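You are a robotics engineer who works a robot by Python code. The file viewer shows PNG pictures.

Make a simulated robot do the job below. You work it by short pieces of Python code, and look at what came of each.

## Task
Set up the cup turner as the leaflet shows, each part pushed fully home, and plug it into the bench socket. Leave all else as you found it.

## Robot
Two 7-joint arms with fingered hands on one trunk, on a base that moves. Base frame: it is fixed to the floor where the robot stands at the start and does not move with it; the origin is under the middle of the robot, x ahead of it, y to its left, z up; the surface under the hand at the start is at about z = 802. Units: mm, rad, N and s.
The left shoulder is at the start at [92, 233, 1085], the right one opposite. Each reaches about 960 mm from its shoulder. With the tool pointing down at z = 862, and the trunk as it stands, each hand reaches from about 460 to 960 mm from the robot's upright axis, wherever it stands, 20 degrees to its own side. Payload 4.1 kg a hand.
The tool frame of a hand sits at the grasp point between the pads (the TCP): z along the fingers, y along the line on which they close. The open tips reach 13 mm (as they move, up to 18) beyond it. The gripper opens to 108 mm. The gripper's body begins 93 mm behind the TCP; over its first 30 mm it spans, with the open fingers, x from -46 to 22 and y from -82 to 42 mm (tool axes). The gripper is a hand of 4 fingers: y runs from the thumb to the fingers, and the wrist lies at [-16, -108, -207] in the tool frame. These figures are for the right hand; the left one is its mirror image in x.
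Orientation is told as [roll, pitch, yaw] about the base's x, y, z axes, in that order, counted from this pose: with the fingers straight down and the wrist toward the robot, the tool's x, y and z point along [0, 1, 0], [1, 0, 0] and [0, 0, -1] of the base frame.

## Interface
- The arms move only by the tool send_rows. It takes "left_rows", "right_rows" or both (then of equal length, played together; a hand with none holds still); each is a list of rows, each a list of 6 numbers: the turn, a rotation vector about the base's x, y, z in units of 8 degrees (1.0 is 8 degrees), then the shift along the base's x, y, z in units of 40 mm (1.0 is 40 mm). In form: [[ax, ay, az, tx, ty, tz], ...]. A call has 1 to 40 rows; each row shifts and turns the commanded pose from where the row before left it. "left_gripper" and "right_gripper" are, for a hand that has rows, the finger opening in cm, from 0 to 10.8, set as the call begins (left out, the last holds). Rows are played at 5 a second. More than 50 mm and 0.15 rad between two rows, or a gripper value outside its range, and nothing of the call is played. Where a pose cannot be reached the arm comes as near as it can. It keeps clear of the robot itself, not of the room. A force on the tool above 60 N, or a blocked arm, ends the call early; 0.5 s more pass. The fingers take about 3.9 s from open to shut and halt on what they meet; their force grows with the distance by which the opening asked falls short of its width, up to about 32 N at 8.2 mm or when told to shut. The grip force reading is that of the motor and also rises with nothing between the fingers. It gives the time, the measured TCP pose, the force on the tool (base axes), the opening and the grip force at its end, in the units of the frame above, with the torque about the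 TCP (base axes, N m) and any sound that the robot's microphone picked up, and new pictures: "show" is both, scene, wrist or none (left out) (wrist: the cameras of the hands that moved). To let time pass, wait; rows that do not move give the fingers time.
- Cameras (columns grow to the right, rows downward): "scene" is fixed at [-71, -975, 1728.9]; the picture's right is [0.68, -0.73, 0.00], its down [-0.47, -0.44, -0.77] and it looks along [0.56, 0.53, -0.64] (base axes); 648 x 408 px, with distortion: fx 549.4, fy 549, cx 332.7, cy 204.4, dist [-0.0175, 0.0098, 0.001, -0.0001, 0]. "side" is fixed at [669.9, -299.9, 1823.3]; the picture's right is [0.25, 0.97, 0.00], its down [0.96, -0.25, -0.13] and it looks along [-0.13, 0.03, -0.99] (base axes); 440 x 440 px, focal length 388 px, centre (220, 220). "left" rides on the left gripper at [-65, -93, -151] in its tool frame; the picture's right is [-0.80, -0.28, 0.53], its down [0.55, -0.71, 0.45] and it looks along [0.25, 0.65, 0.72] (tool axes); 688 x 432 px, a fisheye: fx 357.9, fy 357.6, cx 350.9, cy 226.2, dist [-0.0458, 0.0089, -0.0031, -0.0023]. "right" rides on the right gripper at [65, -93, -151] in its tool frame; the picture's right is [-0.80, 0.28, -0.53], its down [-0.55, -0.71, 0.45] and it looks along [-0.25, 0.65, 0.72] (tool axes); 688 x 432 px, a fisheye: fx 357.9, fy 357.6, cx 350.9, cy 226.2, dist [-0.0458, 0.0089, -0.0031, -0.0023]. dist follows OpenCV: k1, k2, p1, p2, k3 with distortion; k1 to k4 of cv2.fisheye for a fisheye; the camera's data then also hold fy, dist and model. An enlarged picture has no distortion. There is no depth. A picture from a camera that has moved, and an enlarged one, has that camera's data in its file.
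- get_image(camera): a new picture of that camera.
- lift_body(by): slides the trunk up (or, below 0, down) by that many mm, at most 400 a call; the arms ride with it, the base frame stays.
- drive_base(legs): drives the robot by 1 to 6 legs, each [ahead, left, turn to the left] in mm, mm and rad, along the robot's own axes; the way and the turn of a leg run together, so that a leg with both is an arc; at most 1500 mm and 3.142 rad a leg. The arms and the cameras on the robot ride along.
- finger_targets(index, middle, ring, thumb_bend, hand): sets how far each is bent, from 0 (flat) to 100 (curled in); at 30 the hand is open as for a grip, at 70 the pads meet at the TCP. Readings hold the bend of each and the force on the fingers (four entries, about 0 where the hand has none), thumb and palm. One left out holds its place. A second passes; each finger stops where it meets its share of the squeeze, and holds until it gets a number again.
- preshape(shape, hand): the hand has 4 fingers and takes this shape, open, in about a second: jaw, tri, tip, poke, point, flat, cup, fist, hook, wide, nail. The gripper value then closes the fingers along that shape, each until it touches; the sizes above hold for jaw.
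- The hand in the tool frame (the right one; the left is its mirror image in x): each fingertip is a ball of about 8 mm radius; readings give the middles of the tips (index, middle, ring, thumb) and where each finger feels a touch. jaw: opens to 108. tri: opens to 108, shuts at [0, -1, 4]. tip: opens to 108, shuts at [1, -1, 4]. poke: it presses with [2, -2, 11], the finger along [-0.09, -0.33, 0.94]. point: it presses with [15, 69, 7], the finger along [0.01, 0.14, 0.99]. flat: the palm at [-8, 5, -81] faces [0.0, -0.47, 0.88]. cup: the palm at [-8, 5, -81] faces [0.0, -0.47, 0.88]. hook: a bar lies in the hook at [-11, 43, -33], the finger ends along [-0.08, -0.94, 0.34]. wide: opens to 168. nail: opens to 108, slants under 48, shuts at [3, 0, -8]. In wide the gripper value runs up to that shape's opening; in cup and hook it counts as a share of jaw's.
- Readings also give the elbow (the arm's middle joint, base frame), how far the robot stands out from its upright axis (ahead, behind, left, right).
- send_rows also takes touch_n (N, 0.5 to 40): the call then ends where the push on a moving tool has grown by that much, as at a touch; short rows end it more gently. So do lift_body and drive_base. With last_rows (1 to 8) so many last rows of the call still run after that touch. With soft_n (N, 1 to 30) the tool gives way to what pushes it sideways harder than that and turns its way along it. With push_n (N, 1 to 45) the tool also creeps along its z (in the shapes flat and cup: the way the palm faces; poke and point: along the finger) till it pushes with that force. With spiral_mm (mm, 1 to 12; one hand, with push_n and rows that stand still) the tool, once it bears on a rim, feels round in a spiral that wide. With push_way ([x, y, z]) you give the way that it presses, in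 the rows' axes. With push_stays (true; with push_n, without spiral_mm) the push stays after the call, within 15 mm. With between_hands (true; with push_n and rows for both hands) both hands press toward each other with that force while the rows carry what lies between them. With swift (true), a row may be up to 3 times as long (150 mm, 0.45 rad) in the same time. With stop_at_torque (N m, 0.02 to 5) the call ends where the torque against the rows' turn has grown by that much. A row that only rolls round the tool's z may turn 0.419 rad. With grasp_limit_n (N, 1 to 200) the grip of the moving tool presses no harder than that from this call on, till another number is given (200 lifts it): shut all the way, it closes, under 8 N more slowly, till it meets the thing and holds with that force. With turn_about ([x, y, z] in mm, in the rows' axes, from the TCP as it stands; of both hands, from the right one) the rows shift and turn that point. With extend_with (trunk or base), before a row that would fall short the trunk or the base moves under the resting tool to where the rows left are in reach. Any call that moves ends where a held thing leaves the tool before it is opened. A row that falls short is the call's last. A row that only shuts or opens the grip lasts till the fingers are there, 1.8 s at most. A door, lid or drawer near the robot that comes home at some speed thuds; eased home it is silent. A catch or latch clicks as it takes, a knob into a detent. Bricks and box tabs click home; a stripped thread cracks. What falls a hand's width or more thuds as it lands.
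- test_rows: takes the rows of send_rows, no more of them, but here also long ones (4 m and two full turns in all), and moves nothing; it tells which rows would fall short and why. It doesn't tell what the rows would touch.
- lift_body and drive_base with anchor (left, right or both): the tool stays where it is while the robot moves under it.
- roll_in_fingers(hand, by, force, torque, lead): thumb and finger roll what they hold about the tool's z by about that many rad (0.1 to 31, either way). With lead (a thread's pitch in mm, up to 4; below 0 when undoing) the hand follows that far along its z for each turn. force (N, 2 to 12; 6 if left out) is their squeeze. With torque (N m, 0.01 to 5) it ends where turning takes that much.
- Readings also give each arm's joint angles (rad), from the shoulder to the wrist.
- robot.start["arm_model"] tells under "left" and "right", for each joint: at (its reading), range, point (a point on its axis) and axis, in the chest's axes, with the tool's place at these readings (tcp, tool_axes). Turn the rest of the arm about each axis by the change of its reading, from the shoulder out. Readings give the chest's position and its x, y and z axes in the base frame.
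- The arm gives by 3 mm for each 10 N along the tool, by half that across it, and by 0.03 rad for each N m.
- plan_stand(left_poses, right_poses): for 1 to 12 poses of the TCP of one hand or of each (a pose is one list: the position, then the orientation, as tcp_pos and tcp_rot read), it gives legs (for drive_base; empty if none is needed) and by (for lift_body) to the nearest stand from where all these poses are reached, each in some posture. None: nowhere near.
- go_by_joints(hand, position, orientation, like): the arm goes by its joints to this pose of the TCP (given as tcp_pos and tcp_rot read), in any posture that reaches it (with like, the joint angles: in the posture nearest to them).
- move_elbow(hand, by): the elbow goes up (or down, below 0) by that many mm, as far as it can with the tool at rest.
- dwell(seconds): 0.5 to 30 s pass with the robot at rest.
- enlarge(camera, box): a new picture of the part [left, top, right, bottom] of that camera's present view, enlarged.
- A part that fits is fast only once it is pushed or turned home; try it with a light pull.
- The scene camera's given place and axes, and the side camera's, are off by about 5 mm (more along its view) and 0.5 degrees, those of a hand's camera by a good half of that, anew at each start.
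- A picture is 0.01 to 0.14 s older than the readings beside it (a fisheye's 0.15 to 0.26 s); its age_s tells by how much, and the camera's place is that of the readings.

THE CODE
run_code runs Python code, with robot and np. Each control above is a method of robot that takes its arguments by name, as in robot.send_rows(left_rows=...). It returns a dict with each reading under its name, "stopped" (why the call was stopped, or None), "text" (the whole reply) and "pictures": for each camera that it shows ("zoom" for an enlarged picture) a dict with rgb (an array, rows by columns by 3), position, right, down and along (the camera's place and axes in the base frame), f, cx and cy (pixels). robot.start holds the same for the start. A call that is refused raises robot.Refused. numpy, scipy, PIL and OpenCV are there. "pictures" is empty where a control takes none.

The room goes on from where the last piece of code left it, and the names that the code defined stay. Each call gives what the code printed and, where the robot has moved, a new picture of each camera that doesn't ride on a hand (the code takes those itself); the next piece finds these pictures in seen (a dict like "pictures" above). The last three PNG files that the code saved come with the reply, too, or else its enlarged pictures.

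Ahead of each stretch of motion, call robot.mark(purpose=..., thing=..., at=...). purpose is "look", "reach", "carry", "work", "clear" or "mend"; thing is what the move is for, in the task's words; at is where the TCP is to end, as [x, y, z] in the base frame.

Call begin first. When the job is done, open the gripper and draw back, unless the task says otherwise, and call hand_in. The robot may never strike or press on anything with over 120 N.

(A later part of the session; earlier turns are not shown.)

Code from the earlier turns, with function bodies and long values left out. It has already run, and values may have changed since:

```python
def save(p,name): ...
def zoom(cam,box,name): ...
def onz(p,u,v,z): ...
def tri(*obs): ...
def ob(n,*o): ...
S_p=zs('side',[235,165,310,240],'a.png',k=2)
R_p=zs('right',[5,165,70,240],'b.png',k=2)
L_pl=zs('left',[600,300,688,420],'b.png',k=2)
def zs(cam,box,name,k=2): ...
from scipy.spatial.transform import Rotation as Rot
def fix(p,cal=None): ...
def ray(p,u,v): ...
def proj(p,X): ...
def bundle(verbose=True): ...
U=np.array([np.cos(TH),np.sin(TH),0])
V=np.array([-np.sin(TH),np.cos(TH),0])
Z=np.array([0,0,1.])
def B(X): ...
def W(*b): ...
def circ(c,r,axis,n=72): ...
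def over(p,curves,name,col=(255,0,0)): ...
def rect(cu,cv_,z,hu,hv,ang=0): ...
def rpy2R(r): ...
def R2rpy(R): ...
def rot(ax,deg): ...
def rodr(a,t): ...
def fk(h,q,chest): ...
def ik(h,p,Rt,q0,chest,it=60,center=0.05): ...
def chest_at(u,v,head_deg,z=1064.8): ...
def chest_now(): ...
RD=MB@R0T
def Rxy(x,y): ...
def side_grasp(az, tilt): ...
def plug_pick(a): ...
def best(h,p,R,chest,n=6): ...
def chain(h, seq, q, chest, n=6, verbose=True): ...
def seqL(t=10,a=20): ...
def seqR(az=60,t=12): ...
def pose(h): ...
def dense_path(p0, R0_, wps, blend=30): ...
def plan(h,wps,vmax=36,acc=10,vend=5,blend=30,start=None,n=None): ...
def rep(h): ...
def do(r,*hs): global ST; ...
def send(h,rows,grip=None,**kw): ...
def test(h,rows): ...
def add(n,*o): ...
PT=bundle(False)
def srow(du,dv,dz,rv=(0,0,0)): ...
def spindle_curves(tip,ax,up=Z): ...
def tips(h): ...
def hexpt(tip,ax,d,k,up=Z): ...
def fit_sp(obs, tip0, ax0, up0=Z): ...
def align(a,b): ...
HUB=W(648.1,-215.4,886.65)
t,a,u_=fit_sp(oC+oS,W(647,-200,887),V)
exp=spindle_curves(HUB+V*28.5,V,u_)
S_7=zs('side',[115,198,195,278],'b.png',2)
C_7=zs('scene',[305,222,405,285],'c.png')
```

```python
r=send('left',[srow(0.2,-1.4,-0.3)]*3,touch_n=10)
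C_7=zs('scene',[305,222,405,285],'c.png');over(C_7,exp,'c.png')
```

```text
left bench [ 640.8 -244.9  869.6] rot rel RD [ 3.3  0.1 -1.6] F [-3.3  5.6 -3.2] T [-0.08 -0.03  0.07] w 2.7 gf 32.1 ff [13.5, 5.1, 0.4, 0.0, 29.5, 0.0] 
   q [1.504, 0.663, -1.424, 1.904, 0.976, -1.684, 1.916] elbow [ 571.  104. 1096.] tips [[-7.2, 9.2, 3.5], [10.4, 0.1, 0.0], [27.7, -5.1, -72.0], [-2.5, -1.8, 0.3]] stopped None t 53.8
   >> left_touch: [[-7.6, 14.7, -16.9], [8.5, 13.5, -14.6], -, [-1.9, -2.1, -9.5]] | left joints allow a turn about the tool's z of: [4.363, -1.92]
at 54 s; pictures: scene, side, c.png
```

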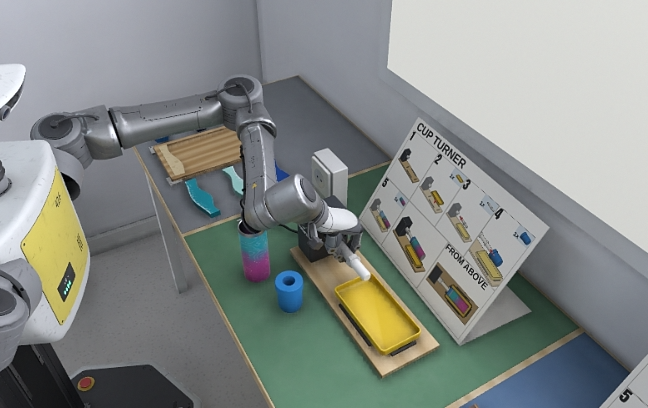

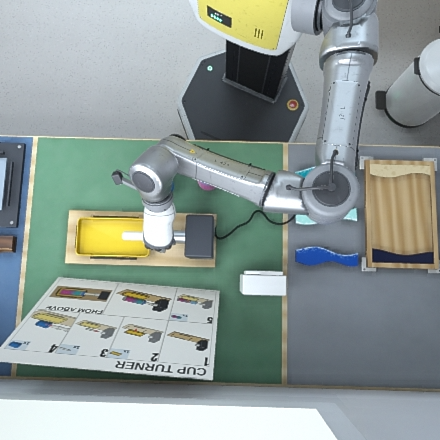

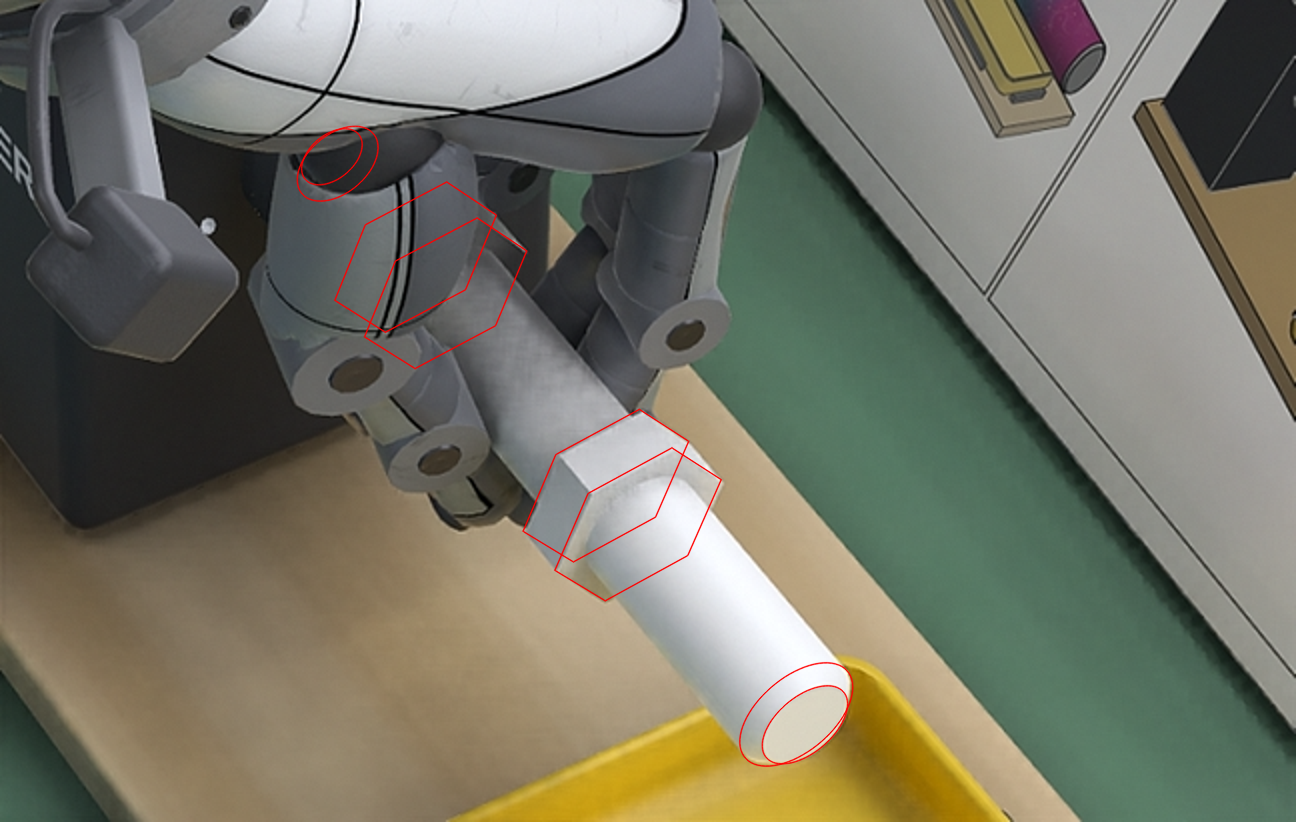

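```python
def plug_curves(c,Rp):
    # Rp columns: pins direction, cord direction, pin-row direction
    n,k,s=Rp.T; cur=[]
    for sg in(-1,1):
        cur.append(np.array([c+n*11*sg+k*19*a_+s*19*b_ for a_,b_ in[(1,1),(1,-1),(-1,-1),(-1,1),(1,1)]]))
        cur.append(np.array([c+n*11+s*9.5*sg,c+n*30+s*9.5*sg]))
    for a_ in(-1,1):
        for b_ in(-1,1): cur.append(np.array([c+n*11*sg+k*19*a_+s*19*b_ for sg in(-1,1)]))
    cur+= [circ(c+k*32-n*2,5,k),circ(c+k*19-n*2,5,k)]
    return cur
RP0=rot(Z,-1.8)@np.stack([-U,V,-Z],1)
cP=(PT['pin_up']+PT['pin_lo'])/2-RP0[:,0]*30; print(B(cP))
over(S_p,plug_curves(cP,RP0),'a.png');over(R_p,plug_curves(cP,RP0),'b.png');over(L_pl,plug_curves(cP,RP0),'c.png')
p0,Rc=pose('left')
RG=rot(Z,-1.8)@rot(U,5)@plug_pick(42)
print(B(RG.T))
pG=W(535,22,832); pPre=pG-RG[:,2]*75
wpL=[(p0+W(4,0,70),Rc),(W(640,-215,1000),rot(Z,-15)@Rc),(W(610,10,990),rot(V,20)@rot(Z,-80)@RD),(pPre,RG)]
rowsL=plan('left',wpL,blend=40); r=test('left',rowsL)
for az in(40,60,75):
    RF=side_grasp(az,12); pF=W(507.3,-256,857)
    wpR=[(pF-RF[:,2]*130+Z*15,RF),(pF,RF)]
    r=test('right',plan('right',wpR,blend=40))
```

```text
[533.5   21.61 818.1 ]
[[ 0.74  0.03 -0.67]
 [-0.03 -1.   -0.09]
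 [-0.67  0.09 -0.74]]
21 every row is in reach
left fingertips at the last pose, as now bent (base frame): [[556.0, -158.0, 889.0], [574.0, -153.0, 881.0], [632.0, -170.0, 922.0], [565.0, -150.0, 890.0]]
19 right hand would fall short: row 10, 11, 12, 13 (row 10: joint 4, 7 at its end (1 is at the shoulder); short by 22.0 mm and 0.07 rad; another posture of the arm reaches the last pose; with extend_with the robot looks for a place from which the rows are in reach)
right fingertips at the last pose, as now bent (base frame): [[445.0, -441.0, 863.0], [442.0, -444.0, 846.0], [436.0, -446.0, 829.0], [391.0, -332.0, 849.0]]
19 every row is in reach
right fingertips at the last pose, as now bent (base frame): [[461.0, -428.0, 863.0], [459.0, -432.0, 846.0], [454.0, -436.0, 829.0], [373.0, -344.0, 849.0]]
20 every row is in reach
right fingertips at the last pose, as now bent (base frame): [[470.0, -414.0, 863.0], [469.0, -418.0, 846.0], [466.0, -424.0, 829.0], [363.0, -355.0, 849.0]]
at 54 s; pictures: scene, side, a.png, b.png, c.png
```

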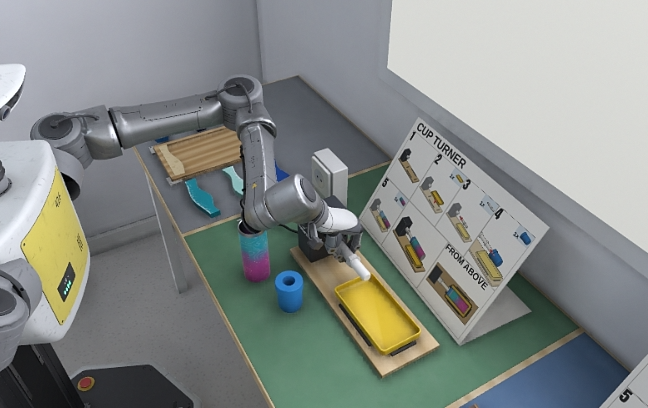

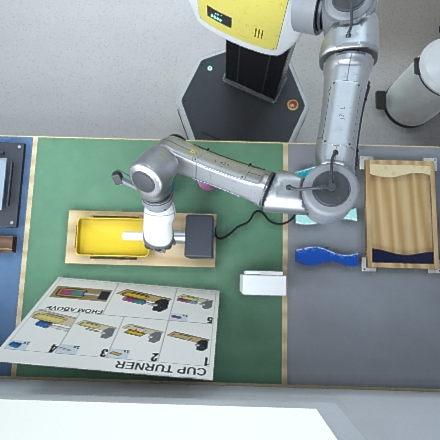

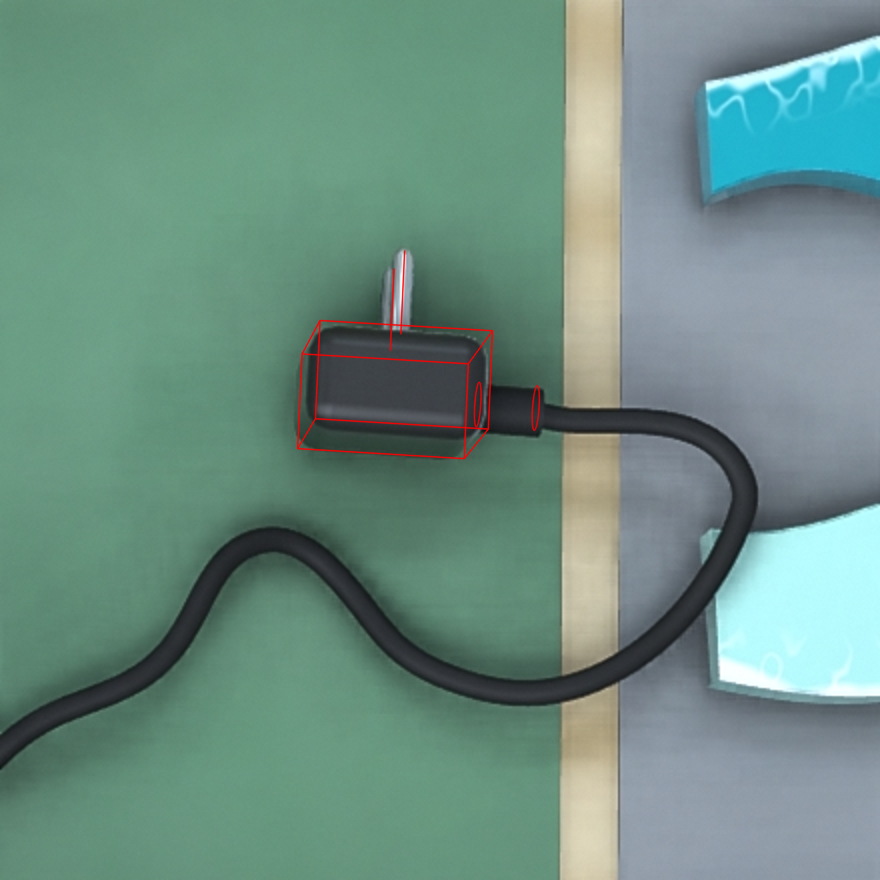

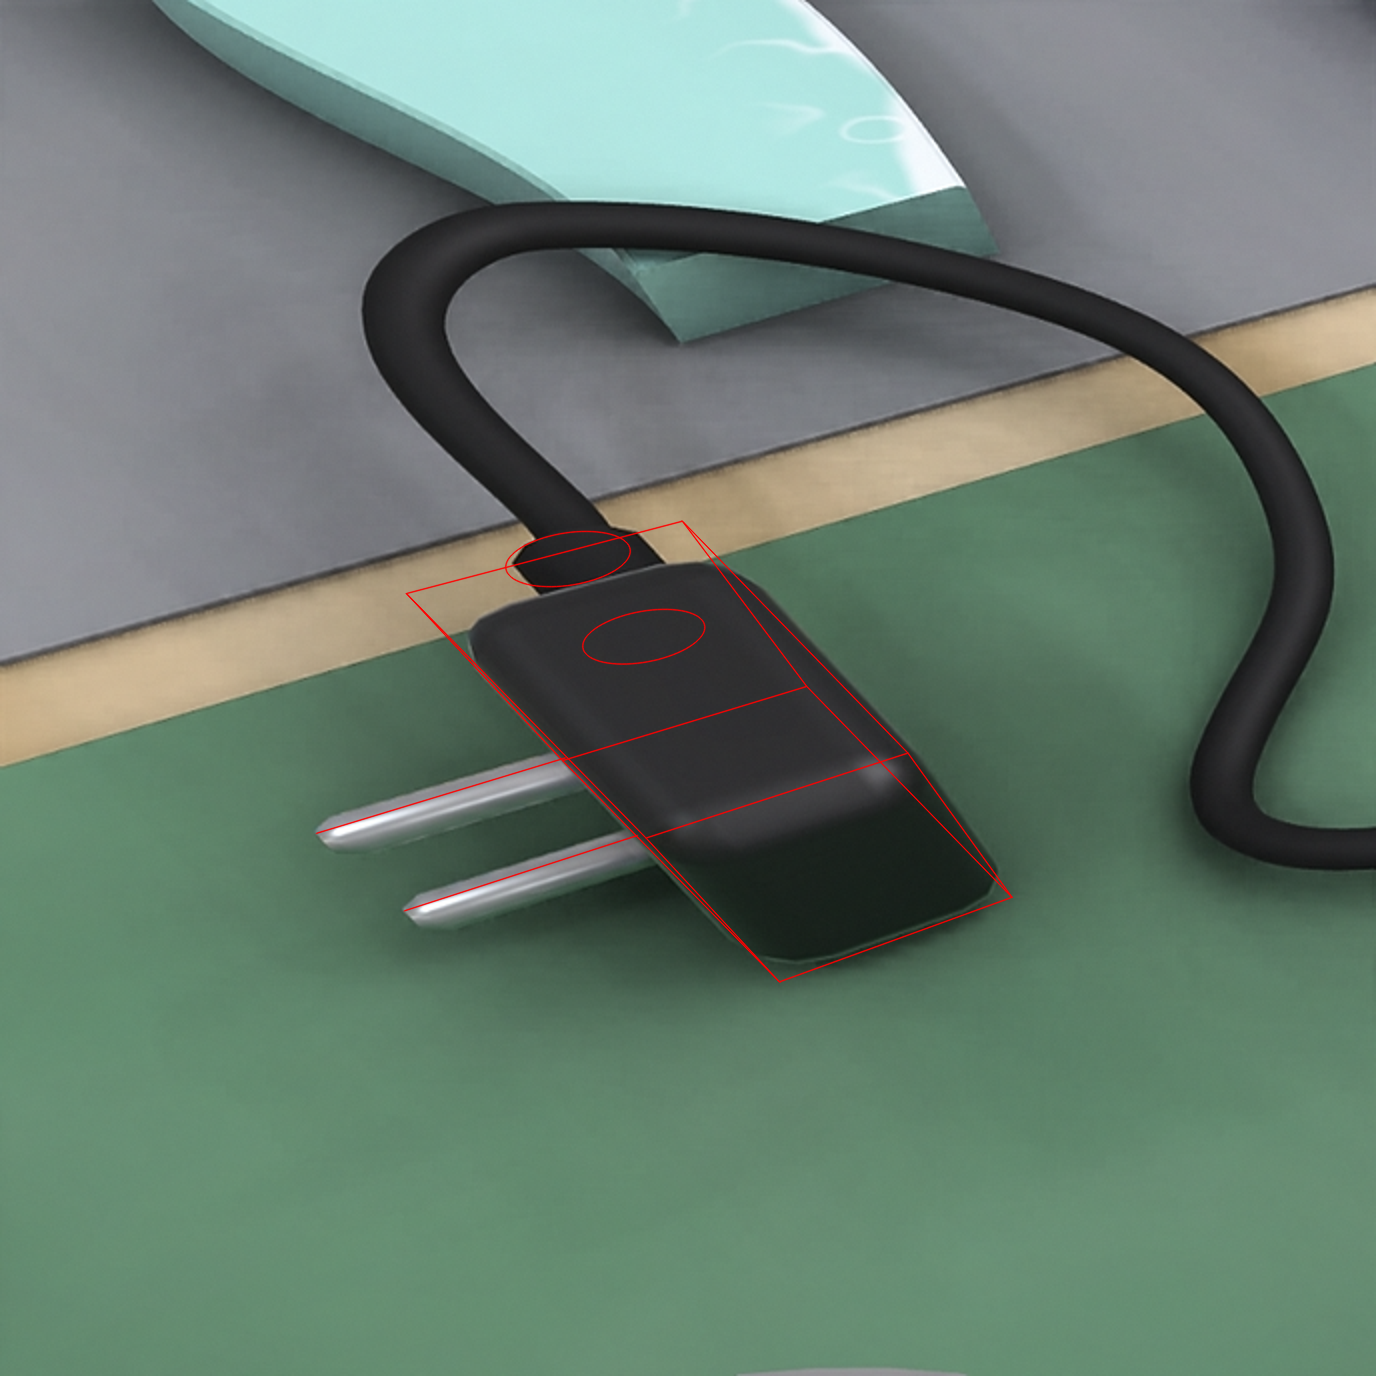

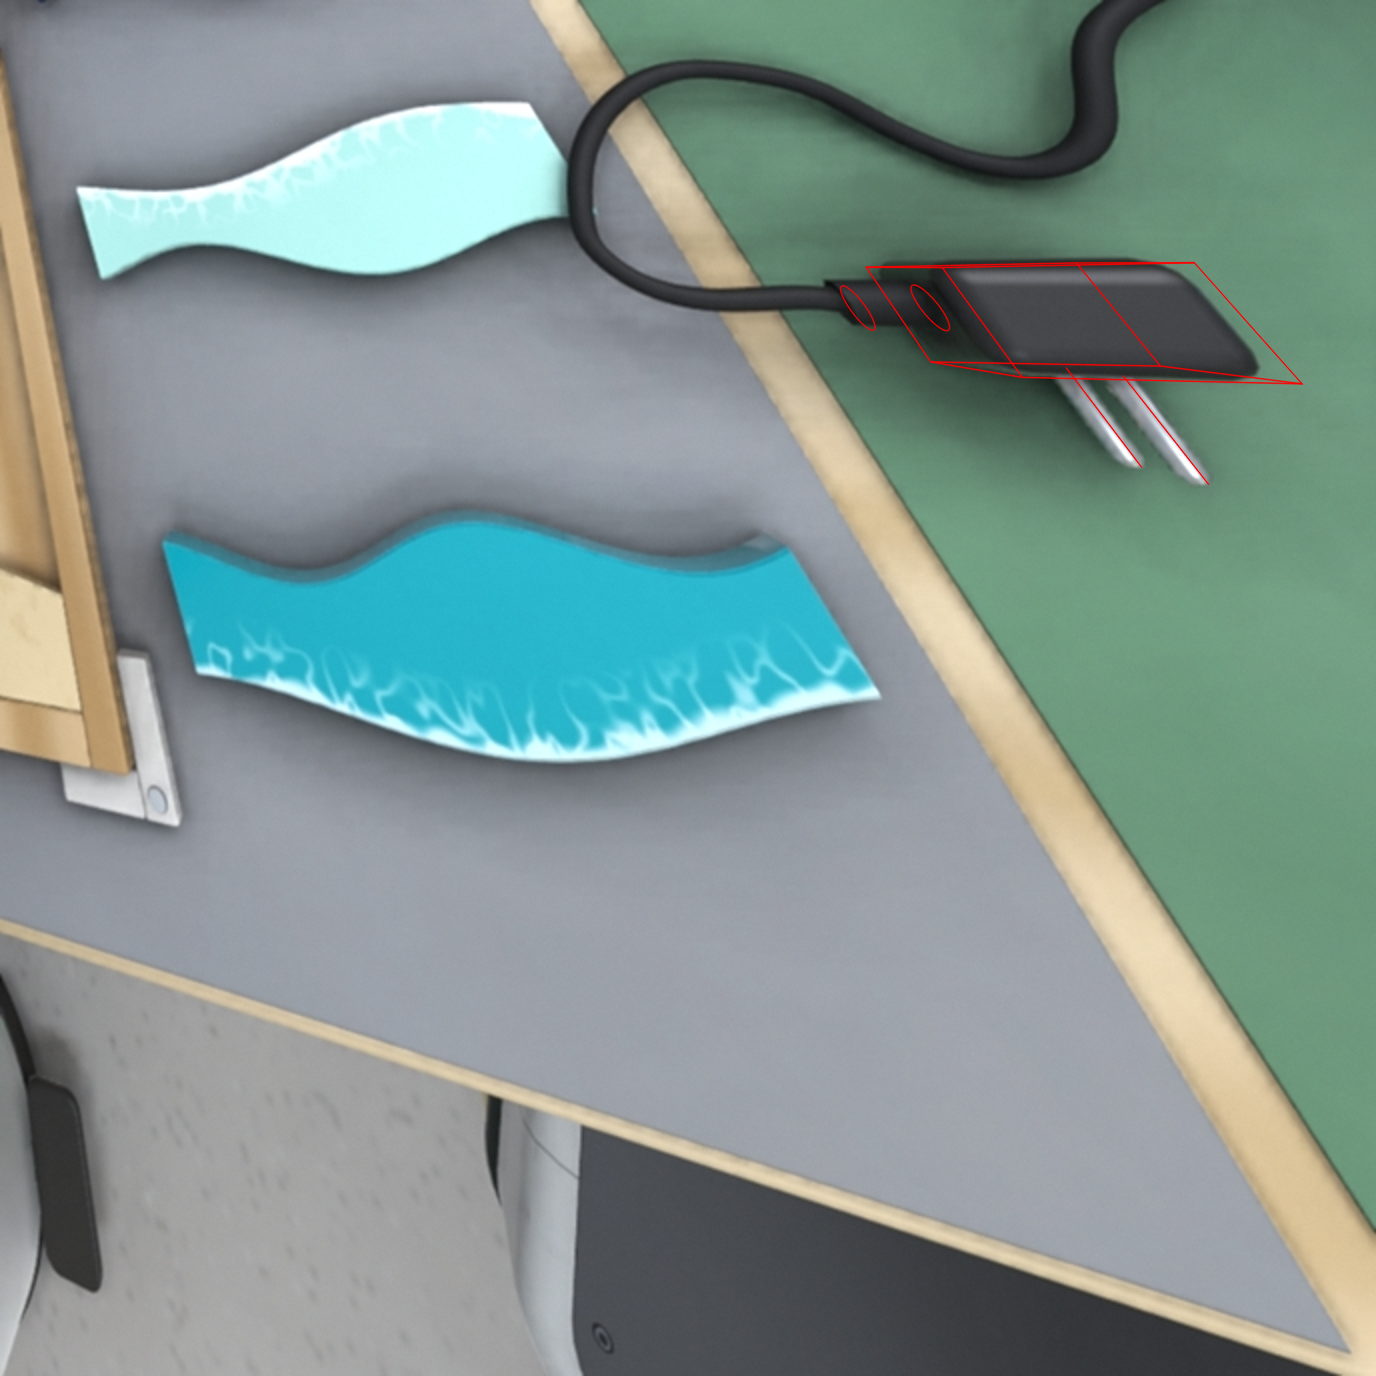

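```python
def coarse(h,wps):
    p,R=pose(h);rows=[]
    for pt,Rt in wps:
        rows.append(list(Rot.from_matrix(Rt@R.T).as_rotvec()/np.radians(8))+list((pt-p)/40));p,R=pt,Rt
    return rows
RPF=np.stack([U,Z,-V],1)   # plug: pins +U, cord up
print(np.linalg.det(RP0),np.linalg.det(RPF))
dRP=RPF@RP0.T; rv=Rot.from_matrix(dRP).as_rotvec(); 
if rv@(V+Z)>0: rv=rv-rv/np.linalg.norm(rv)*2*np.pi
cF=W(723.85-11,2.1,886.3)
wpP=[(pG,RG),(pG+Z*60,RG)]+[(W(535+s*125,22,892+50*np.sin(np.pi*s)),Rot.from_rotvec(rv*s).as_matrix()@RG) for s in(.25,.5,.75,1)]+[(cF+dRP@(pG-cP),dRP@RG)]
r=test('left',coarse('left',wpL+wpP))
for az in(60,70):
  for roll in (0,-20):
    RF=side_grasp(az,12); pF=W(507.3,-256,857); RFI=rot(V,roll)@rot(U,-12)@RD
    RC=side_grasp(az,4); pC=W(483,-138,872); RCI=rot(V,roll)@rot(U,-4)@RD
    wpR=[(pF-RF[:,2]*110+Z*15,RF),(pF,RF),(pF+Z*60,RF),(W(640,-390,920),RFI),(W(647,-375,888),RFI),(W(647,-308,888),RFI),(W(647,-320,960),RFI),(pC-RC[:,2]*100+Z*30,RC),(pC,RC),(pC+Z*60,RC),(W(640,-470,930),RCI),(W(647,-460,888),RCI),(W(647,-385,888),RCI)]
    print(az,roll);r=test('right',coarse('right',wpR))
```

```text
0.9999999999999999 1.0
11 left hand would fall short: row 9, 10, 11 (row 9: joint 4, 6 at its end (1 is at the shoulder); short by 11.0 mm and 0.262 rad; another posture of the arm reaches the last pose; with extend_with the robot looks for a place from which the rows are in reach)
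left fingertips at the last pose, as now bent (base frame): [[696.0, -187.0, 878.0], [679.0, -190.0, 887.0], [633.0, -134.0, 889.0], [691.0, -185.0, 887.0]]
60 0
13 right hand would fall short: row 4, 5, 6, 7, 8 (row 4: the arm would meet the other arm; short by 15.0 mm and 0.122 rad; another posture of the arm reaches the last pose; with extend_with the robot looks for a place from which the rows are in reach)
right fingertips at the last pose, as now bent (base frame): [[574.0, -560.0, 883.0], [570.0, -578.0, 884.0], [565.0, -595.0, 888.0], [453.0, -540.0, 886.0]]
60 -20
13 right hand would fall short: row 5, 6, 7, 8 (row 5: the arm would meet the other arm; short by 9.0 mm and 0.0 rad; another posture of the arm reaches the last pose; with extend_with the robot looks for a place from which the rows are in reach)
right fingertips at the last pose, as now bent (base frame): [[572.0, -559.0, 904.0], [568.0, -577.0, 905.0], [561.0, -594.0, 909.0], [457.0, -541.0, 865.0]]
70 0
13 right hand would fall short: row 4, 5, 6, 7, 8 (row 4: the arm would meet the other arm; short by 13.0 mm and 0.105 rad; another posture of the arm reaches the last pose; with extend_with the robot looks for a place from which the rows are in reach)
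right fingertips at the last pose, as now bent (base frame): [[574.0, -560.0, 883.0], [570.0, -578.0, 884.0], [565.0, -595.0, 888.0], [453.0, -540.0, 886.0]]
70 -20
13 right hand would fall short: row 5, 6, 7, 8 (row 5: the arm would meet the other arm; short by 9.0 mm and 0.0 rad; another posture of the arm reaches the last pose; with extend_with the robot looks for a place from which the rows are in reach)
right fingertips at the last pose, as now bent (base frame): [[572.0, -560.0, 904.0], [568.0, -577.0, 905.0], [561.0, -594.0, 909.0], [457.0, -541.0, 865.0]]
at 54 s; pictures: scene, side
```

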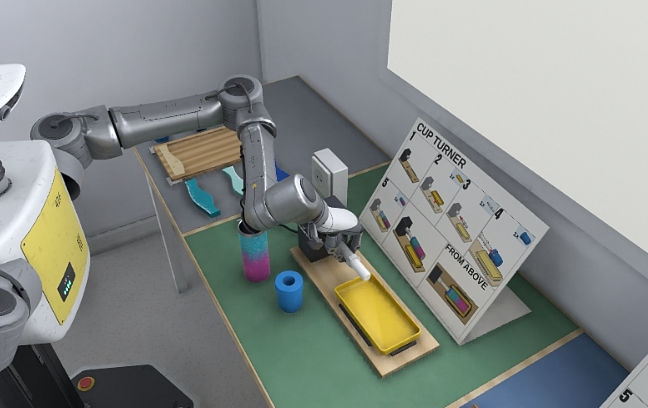

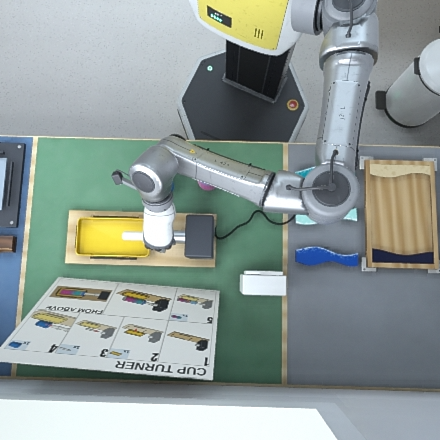

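```python
p0,Rc=pose('left')
park=W(615,15,985)
robot.mark(purpose='clear',thing='spindle',at=park.round(1).tolist())
pre=[srow(0,1,0),srow(0.5,0.5,0)]+[srow(0.9,0,0)]*4+[srow(0.4,0,1)]
ps=p0+W(4.5,0,1)
rows=pre+plan('left',[(ps+W(0,0,75),Rc),(W(640,-215,1000),rot(Z,-15)@Rc),(park,RG)],start=(ps,Rc),blend=40,acc=7)
r=send('left',rows,grip=6.4)
C_7=zs('scene',[305,222,405,285],'c.png');over(C_7,exp,'c.png')
S_7=zs('side',[115,198,195,278],'b.png',2)
for az in(60,70):
  for roll in (0,-20):
    RF=side_grasp(az,12); pF=W(507.3,-256,857); RFI=rot(V,roll)@rot(U,-12)@RD
    RC=side_grasp(az,4); pC=W(483,-138,872); RCI=rot(V,roll)@rot(U,-4)@RD
    wpR=[(pF-RF[:,2]*110+Z*15,RF),(pF,RF),(pF+Z*60,RF),(W(640,-390,920),RFI),(W(647,-375,888),RFI),(W(647,-308,888),RFI),(W(647,-320,960),RFI),(pC-RC[:,2]*100+Z*30,RC),(pC,RC),(pC+Z*60,RC),(W(640,-470,930),RCI),(W(647,-460,888),RCI),(W(647,-385,888),RCI)]
    print(az,roll);r=test('right',coarse('right',wpR))
```

```text
left bench [616.6  13.8 985. ] rot rel RD [-28.7  37.2 -85.5] F [-0.   0.5 -0.6] T [-0.02  0.01  0.02] w 63.5 gf 0.2 ff [0.1, 0.0, 0.0, 0.0, 0.1, 0.0] 
   q [1.162, 1.241, -0.784, 1.58, 2.442, -1.613, -0.176] elbow [ 525.  344. 1092.] tips [[-8.5, 39.3, 4.0], [8.6, 40.1, 4.4], [26.5, -7.6, -60.7], [3.0, -39.7, 2.9]] stopped None t 60.8
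   >> left joints allow a turn about the tool's z of: [0.873, -3.142]
60 0
13 every row is in reach
right fingertips at the last pose, as now bent (base frame): [[574.0, -560.0, 883.0], [570.0, -578.0, 884.0], [565.0, -595.0, 888.0], [453.0, -540.0, 886.0]]
60 -20
13 every row is in reach
right fingertips at the last pose, as now bent (base frame): [[572.0, -560.0, 904.0], [567.0, -577.0, 905.0], [561.0, -594.0, 909.0], [457.0, -541.0, 865.0]]
70 0
13 every row is in reach
right fingertips at the last pose, as now bent (base frame): [[574.0, -560.0, 883.0], [570.0, -578.0, 884.0], [565.0, -595.0, 888.0], [453.0, -540.0, 886.0]]
70 -20
13 every row is in reach
right fingertips at the last pose, as now bent (base frame): [[572.0, -560.0, 904.0], [567.0, -577.0, 905.0], [561.0, -594.0, 909.0], [457.0, -542.0, 865.0]]
at 61 s; pictures: scene, side, c.png, b.png
```

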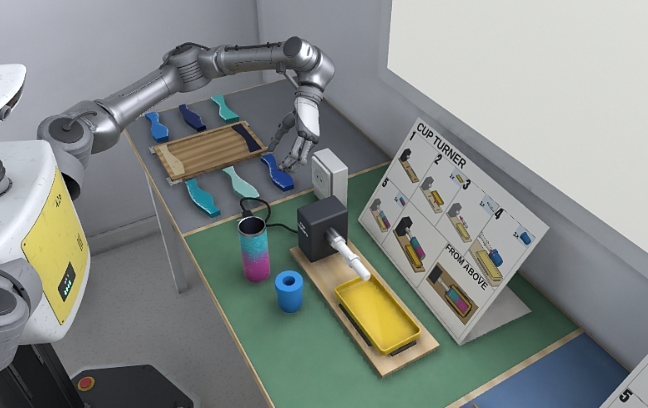

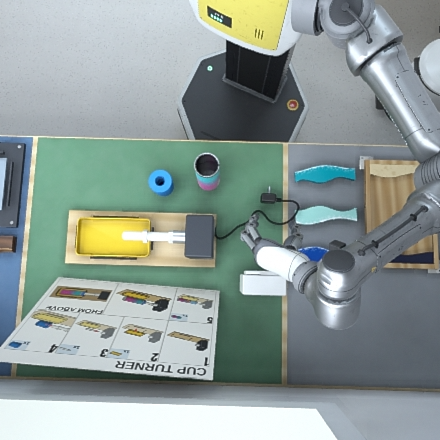

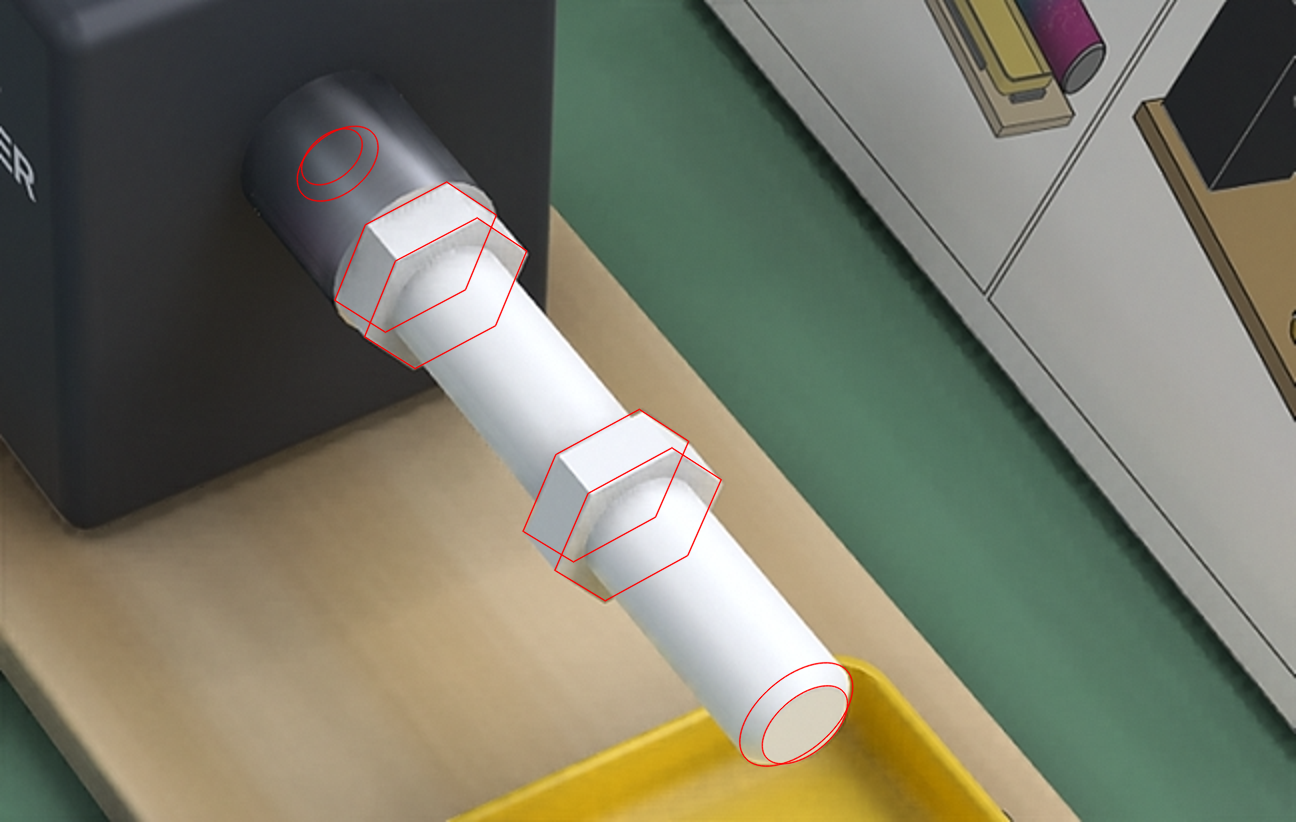

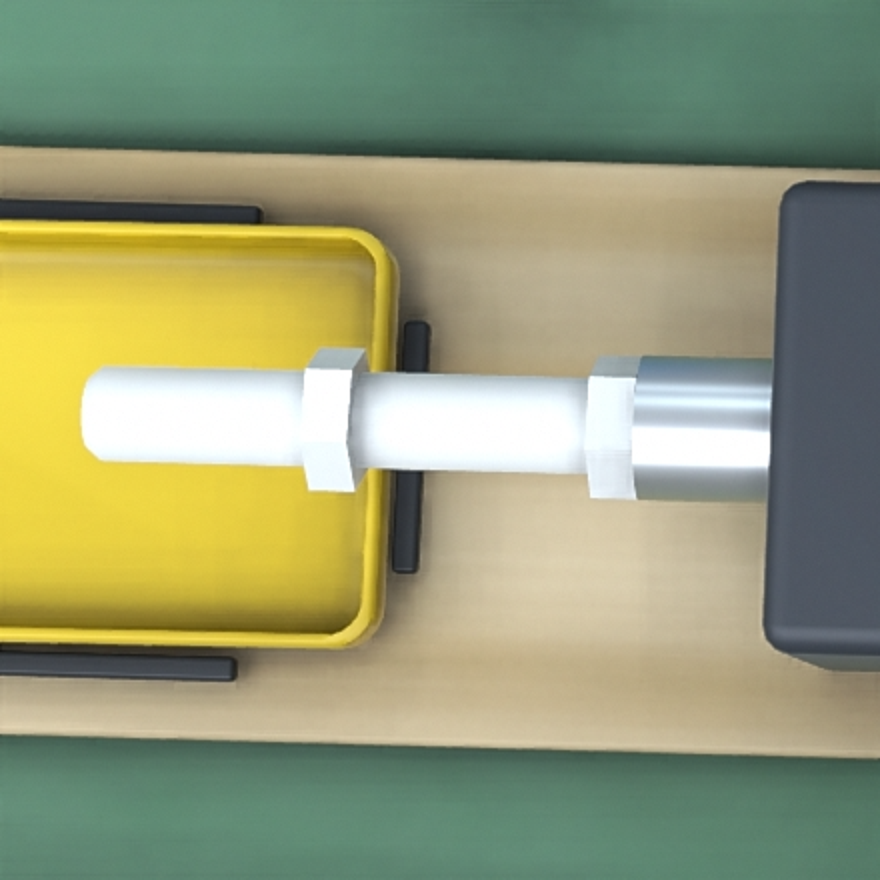

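```python
OFFR=W(-1.3,0,2.5)
foamC=W(508.6,-255.85,854.5)
for az in(50,55,60):
    RF=side_grasp(az,6); zh=rot(Z,az)@U; pF=foamC+OFFR-zh*2.5
    RFI=rot(V,-10)@rot(U,-6)@RD
    wpR=[(pF-zh*110+Z*25+U*20,side_grasp(az+5,12)),(pF-zh*45+Z*3,RF),(pF,RF),(pF+Z*60,RF),(W(640,-390,920),RFI),(W(647,-375,888),RFI),(W(647,-308,888),RFI)]
    r=test('right',coarse('right',wpR))
    for nm,q in[('wrist',[-16,-108,-207]),('ring',[-16,-75,-163])]: print(nm,B(pF+RF@q))
```

```text
7 every row is in reach
right fingertips at the last pose, as now bent (base frame): [[595.0, -486.0, 893.0], [591.0, -504.0, 895.0], [585.0, -520.0, 900.0], [475.0, -467.0, 875.0]]
wrist [ 289.56 -347.33  862.73]
ring [ 342.96 -335.02  858.13]
7 every row is in reach
right fingertips at the last pose, as now bent (base frame): [[595.0, -487.0, 893.0], [591.0, -504.0, 895.0], [585.0, -521.0, 900.0], [475.0, -467.0, 875.0]]
wrist [ 298.36 -365.96  862.73]
ring [ 350.49 -349.04  858.13]
7 every row is in reach
right fingertips at the last pose, as now bent (base frame): [[595.0, -486.0, 893.0], [591.0, -504.0, 895.0], [585.0, -520.0, 900.0], [475.0, -467.0, 875.0]]
wrist [ 308.75 -383.75  862.73]
ring [ 359.21 -362.35  858.13]
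at 61 s; pictures: scene, side
```

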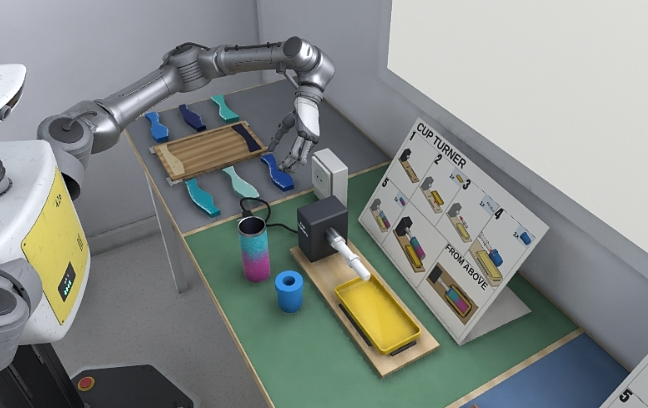

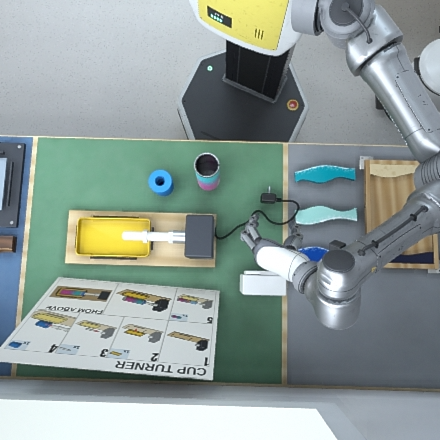

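```python
az=52
RF=side_grasp(az,6); zh=rot(Z,az)@U; pF=foamC+OFFR-zh*2.5
robot.mark(purpose='reach',thing='foam insert',at=pF.round(1).tolist())
rows=plan('right',[(pF-zh*110+Z*25+U*20,side_grasp(az+5,12)),(pF-zh*55+Z*4,RF),(pF-zh*20+Z*1,RF)],blend=30,vend=4)
r=test('right',rows)
r=send('right',rows,grip=8.8)
def foam_curves(top,ax):
    ax=ax/np.linalg.norm(ax)
    return [circ(top,28,ax),circ(top,13,ax),circ(top-ax*1,29,ax),circ(top-ax*18,29,ax),circ(top-ax*69,26,ax),circ(top-ax*77,22,ax)]
def tipc(h,p): return [circ(t,7.5,t-fix(p)['position']) for t in tips(h)]
R_f=zs('right',[200,130,460,390],'a.png');over(R_f,foam_curves(PT['foam_top'],Z)+tipc('right',R_f),'a.png')
S_f=zs('side',[105,130,195,220],'b.png',2);over(S_f,foam_curves(PT['foam_top'],Z)+tipc('right',S_f),'b.png')
C_f=zs('scene',[160,250,340,380],'c.png');over(C_f,foam_curves(PT['foam_top'],Z)+tipc('right',C_f),'c.png')
```

```text
18 every row is in reach
right fingertips at the last pose, as now bent (base frame): [[437.0, -447.0, 865.0], [436.0, -449.0, 847.0], [432.0, -452.0, 829.0], [362.0, -350.0, 850.0]]
right bench [ 492.  -274.7  858.6] rot rel RD [ 80.5 -27.6 -31. ] F [ 1.  -0.1  0.2] T [ 0.04 -0.01 -0.01] w 87.8 gf 0.0 ff [0.1, 0.0, 0.0, 0.0, 0.0, 0.0] 
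   q [0.253, 0.74, -0.836, 2.201, -0.394, -0.483, 2.564] elbow [  -5. -533.  784.] tips [[7.9, 51.2, 4.0], [-10.9, 50.1, 4.0], [-27.8, 52.9, 1.2], [-5.7, -52.0, 3.2]] stopped None t 65.6
   >> right joints allow a turn about the tool's z of: [1.745, -6.283]
at 66 s; pictures: scene, side, a.png, b.png, c.png
```

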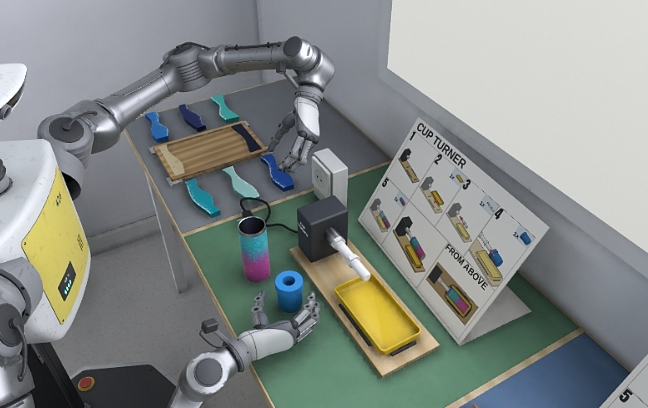

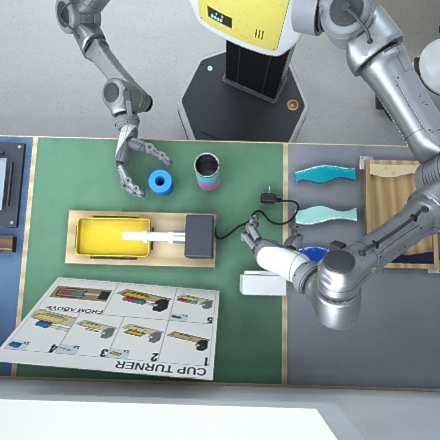

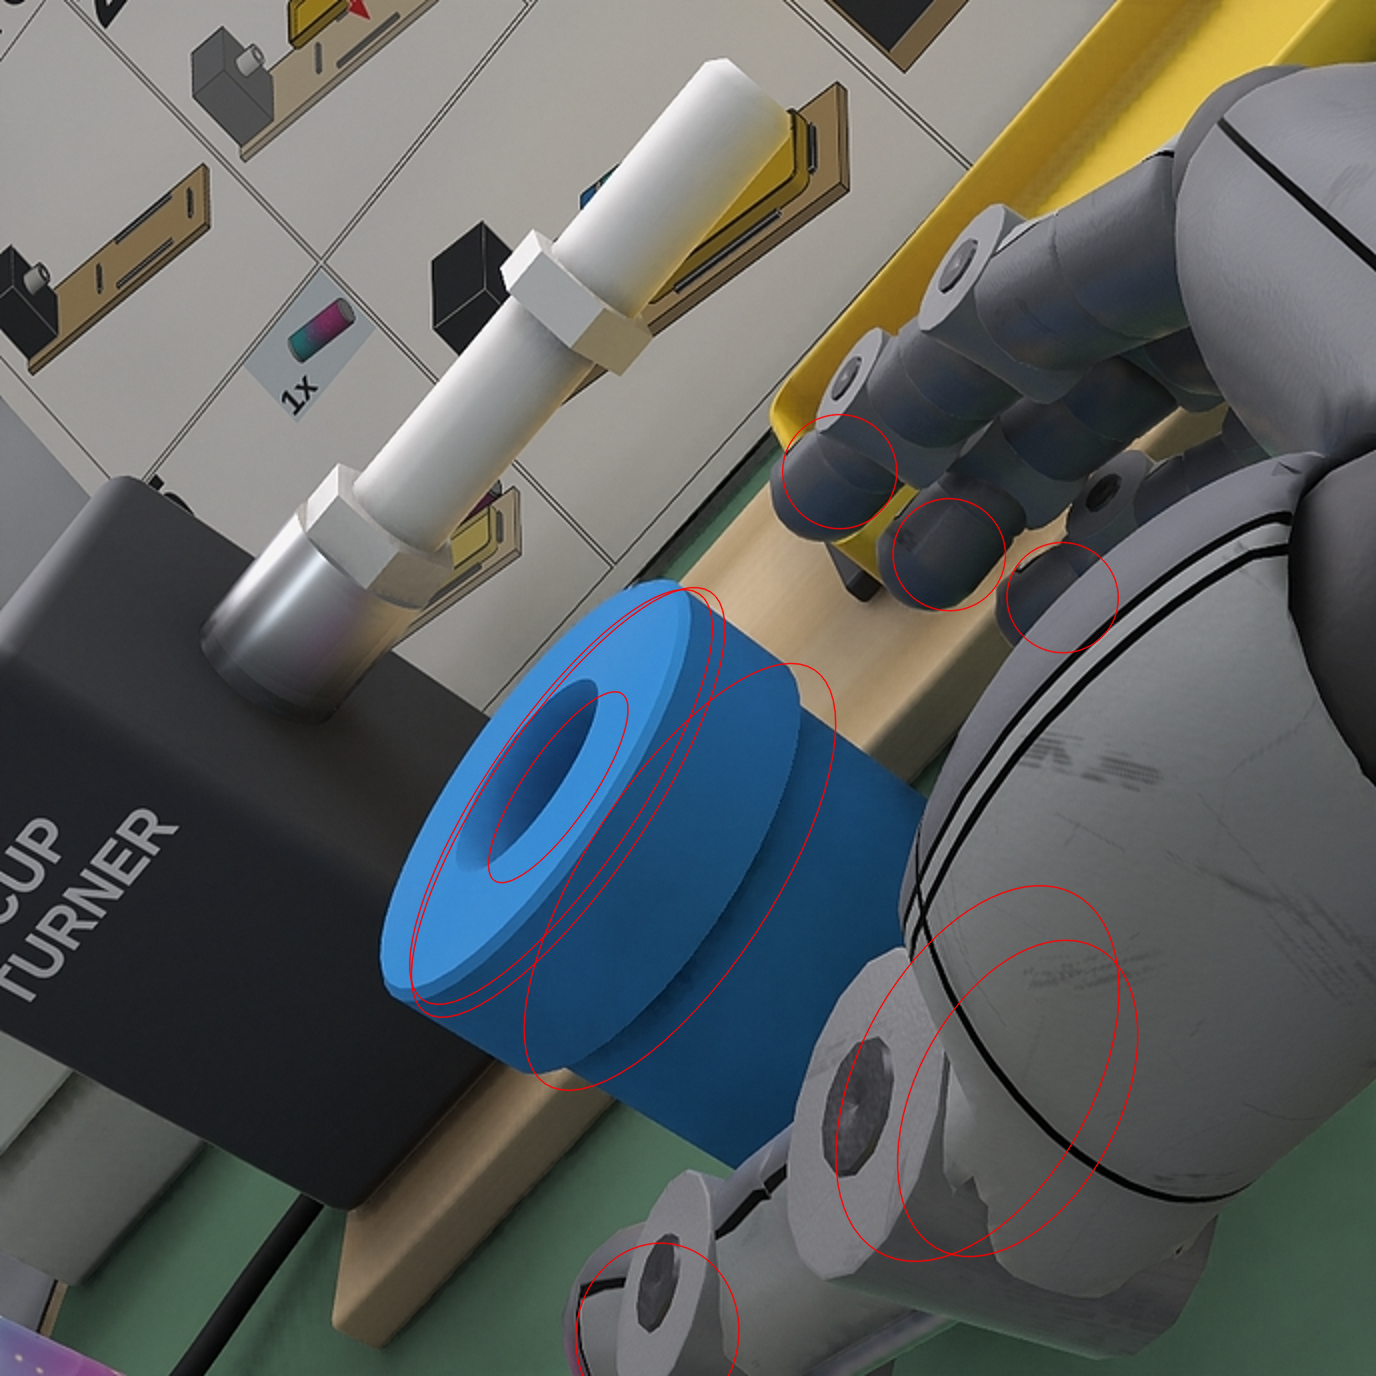

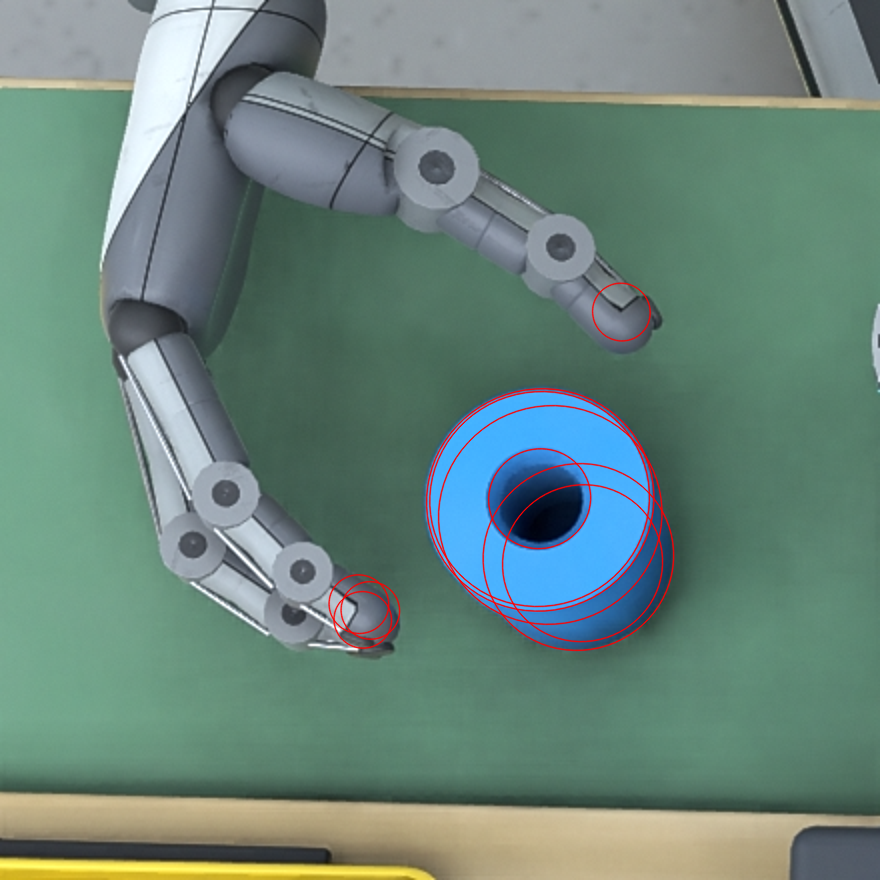

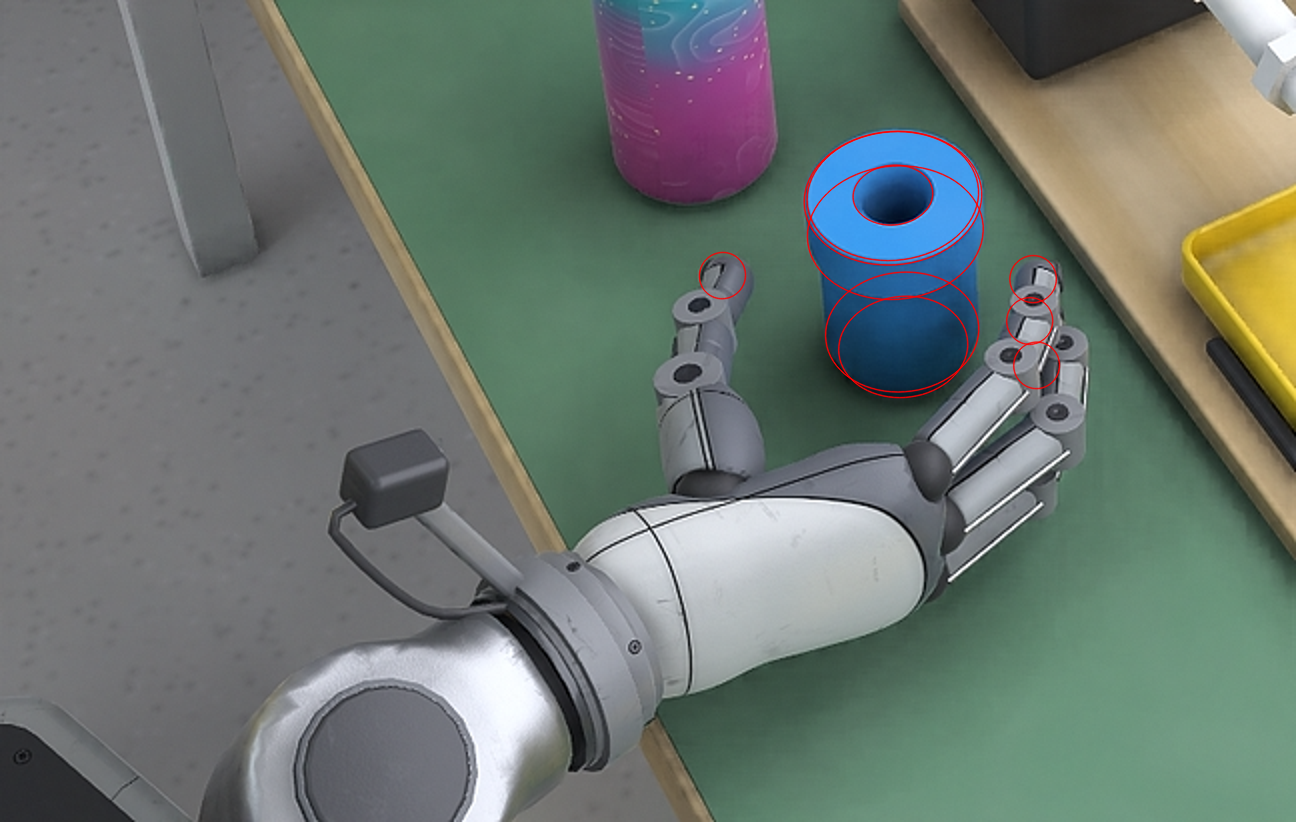

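```python
r=send('right',plan('right',[(pF+Z*0.5,RF)],vmax=8,acc=5,vend=3),grip=7.4,touch_n=5)
r=send('right',[[0]*6]*5,grip=3.5,grasp_limit_n=12)
R_f=zs('right',[200,130,460,390],'a.png')
S_f=zs('side',[105,130,195,220],'b.png',2);over(S_f,foam_curves(PT['foam_top'],Z),'b.png')
C_f=zs('scene',[230,255,340,325],'c.png');over(C_f,foam_curves(PT['foam_top'],Z),'c.png')
```

```text
right bench [ 506.7 -256.6  856.5] rot rel RD [ 80.5 -27.6 -31. ] F [ 0.  -0.1  0.2] T [-0.04 -0.05  0.02] w 73.9 gf 0.1 ff [0.1, 0.0, 0.0, 0.1, 0.0, 0.0] 
   q [0.291, 0.689, -0.871, 2.173, -0.405, -0.518, 2.56] elbow [  13. -525.  777.] tips [[8.9, 43.9, 3.5], [-9.9, 45.0, 4.6], [-28.1, 44.9, 0.7], [-5.4, -44.8, 2.6]] stopped None t 67.0
   >> right joints allow a turn about the tool's z of: [1.745, -6.283]
right bench [ 506.8 -256.7  856.6] rot rel RD [ 80.5 -27.6 -31. ] F [0.4 0.3 0.3] T [ 0.    0.03 -0.01] w 47.0 gf 11.9 ff [7.1, 3.5, 1.3, 0.0, 12.0, 0.0] 
   q [0.293, 0.689, -0.869, 2.173, -0.405, -0.518, 2.56] elbow [  13. -525.  777.] tips [[8.2, 30.7, 3.6], [-10.7, 28.9, 4.7], [-28.4, 29.0, -0.3], [-2.2, -33.0, 2.8]] stopped None t 69.3
   >> left_mean force: [0.01, 0.11, -0.12] | right_mean force: [0.06, 0.17, -0.09] | right_touch: [[7.9, 26.8, 3.6], [-10.3, 23.7, 3.9], [-27.3, 23.6, -0.5], [-3.1, -28.0, 3.6]] | right joints allow a turn about the tool's z of: [1.745, -6.283]
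at 69 s; pictures: scene, side, a.png, b.png, c.png
```

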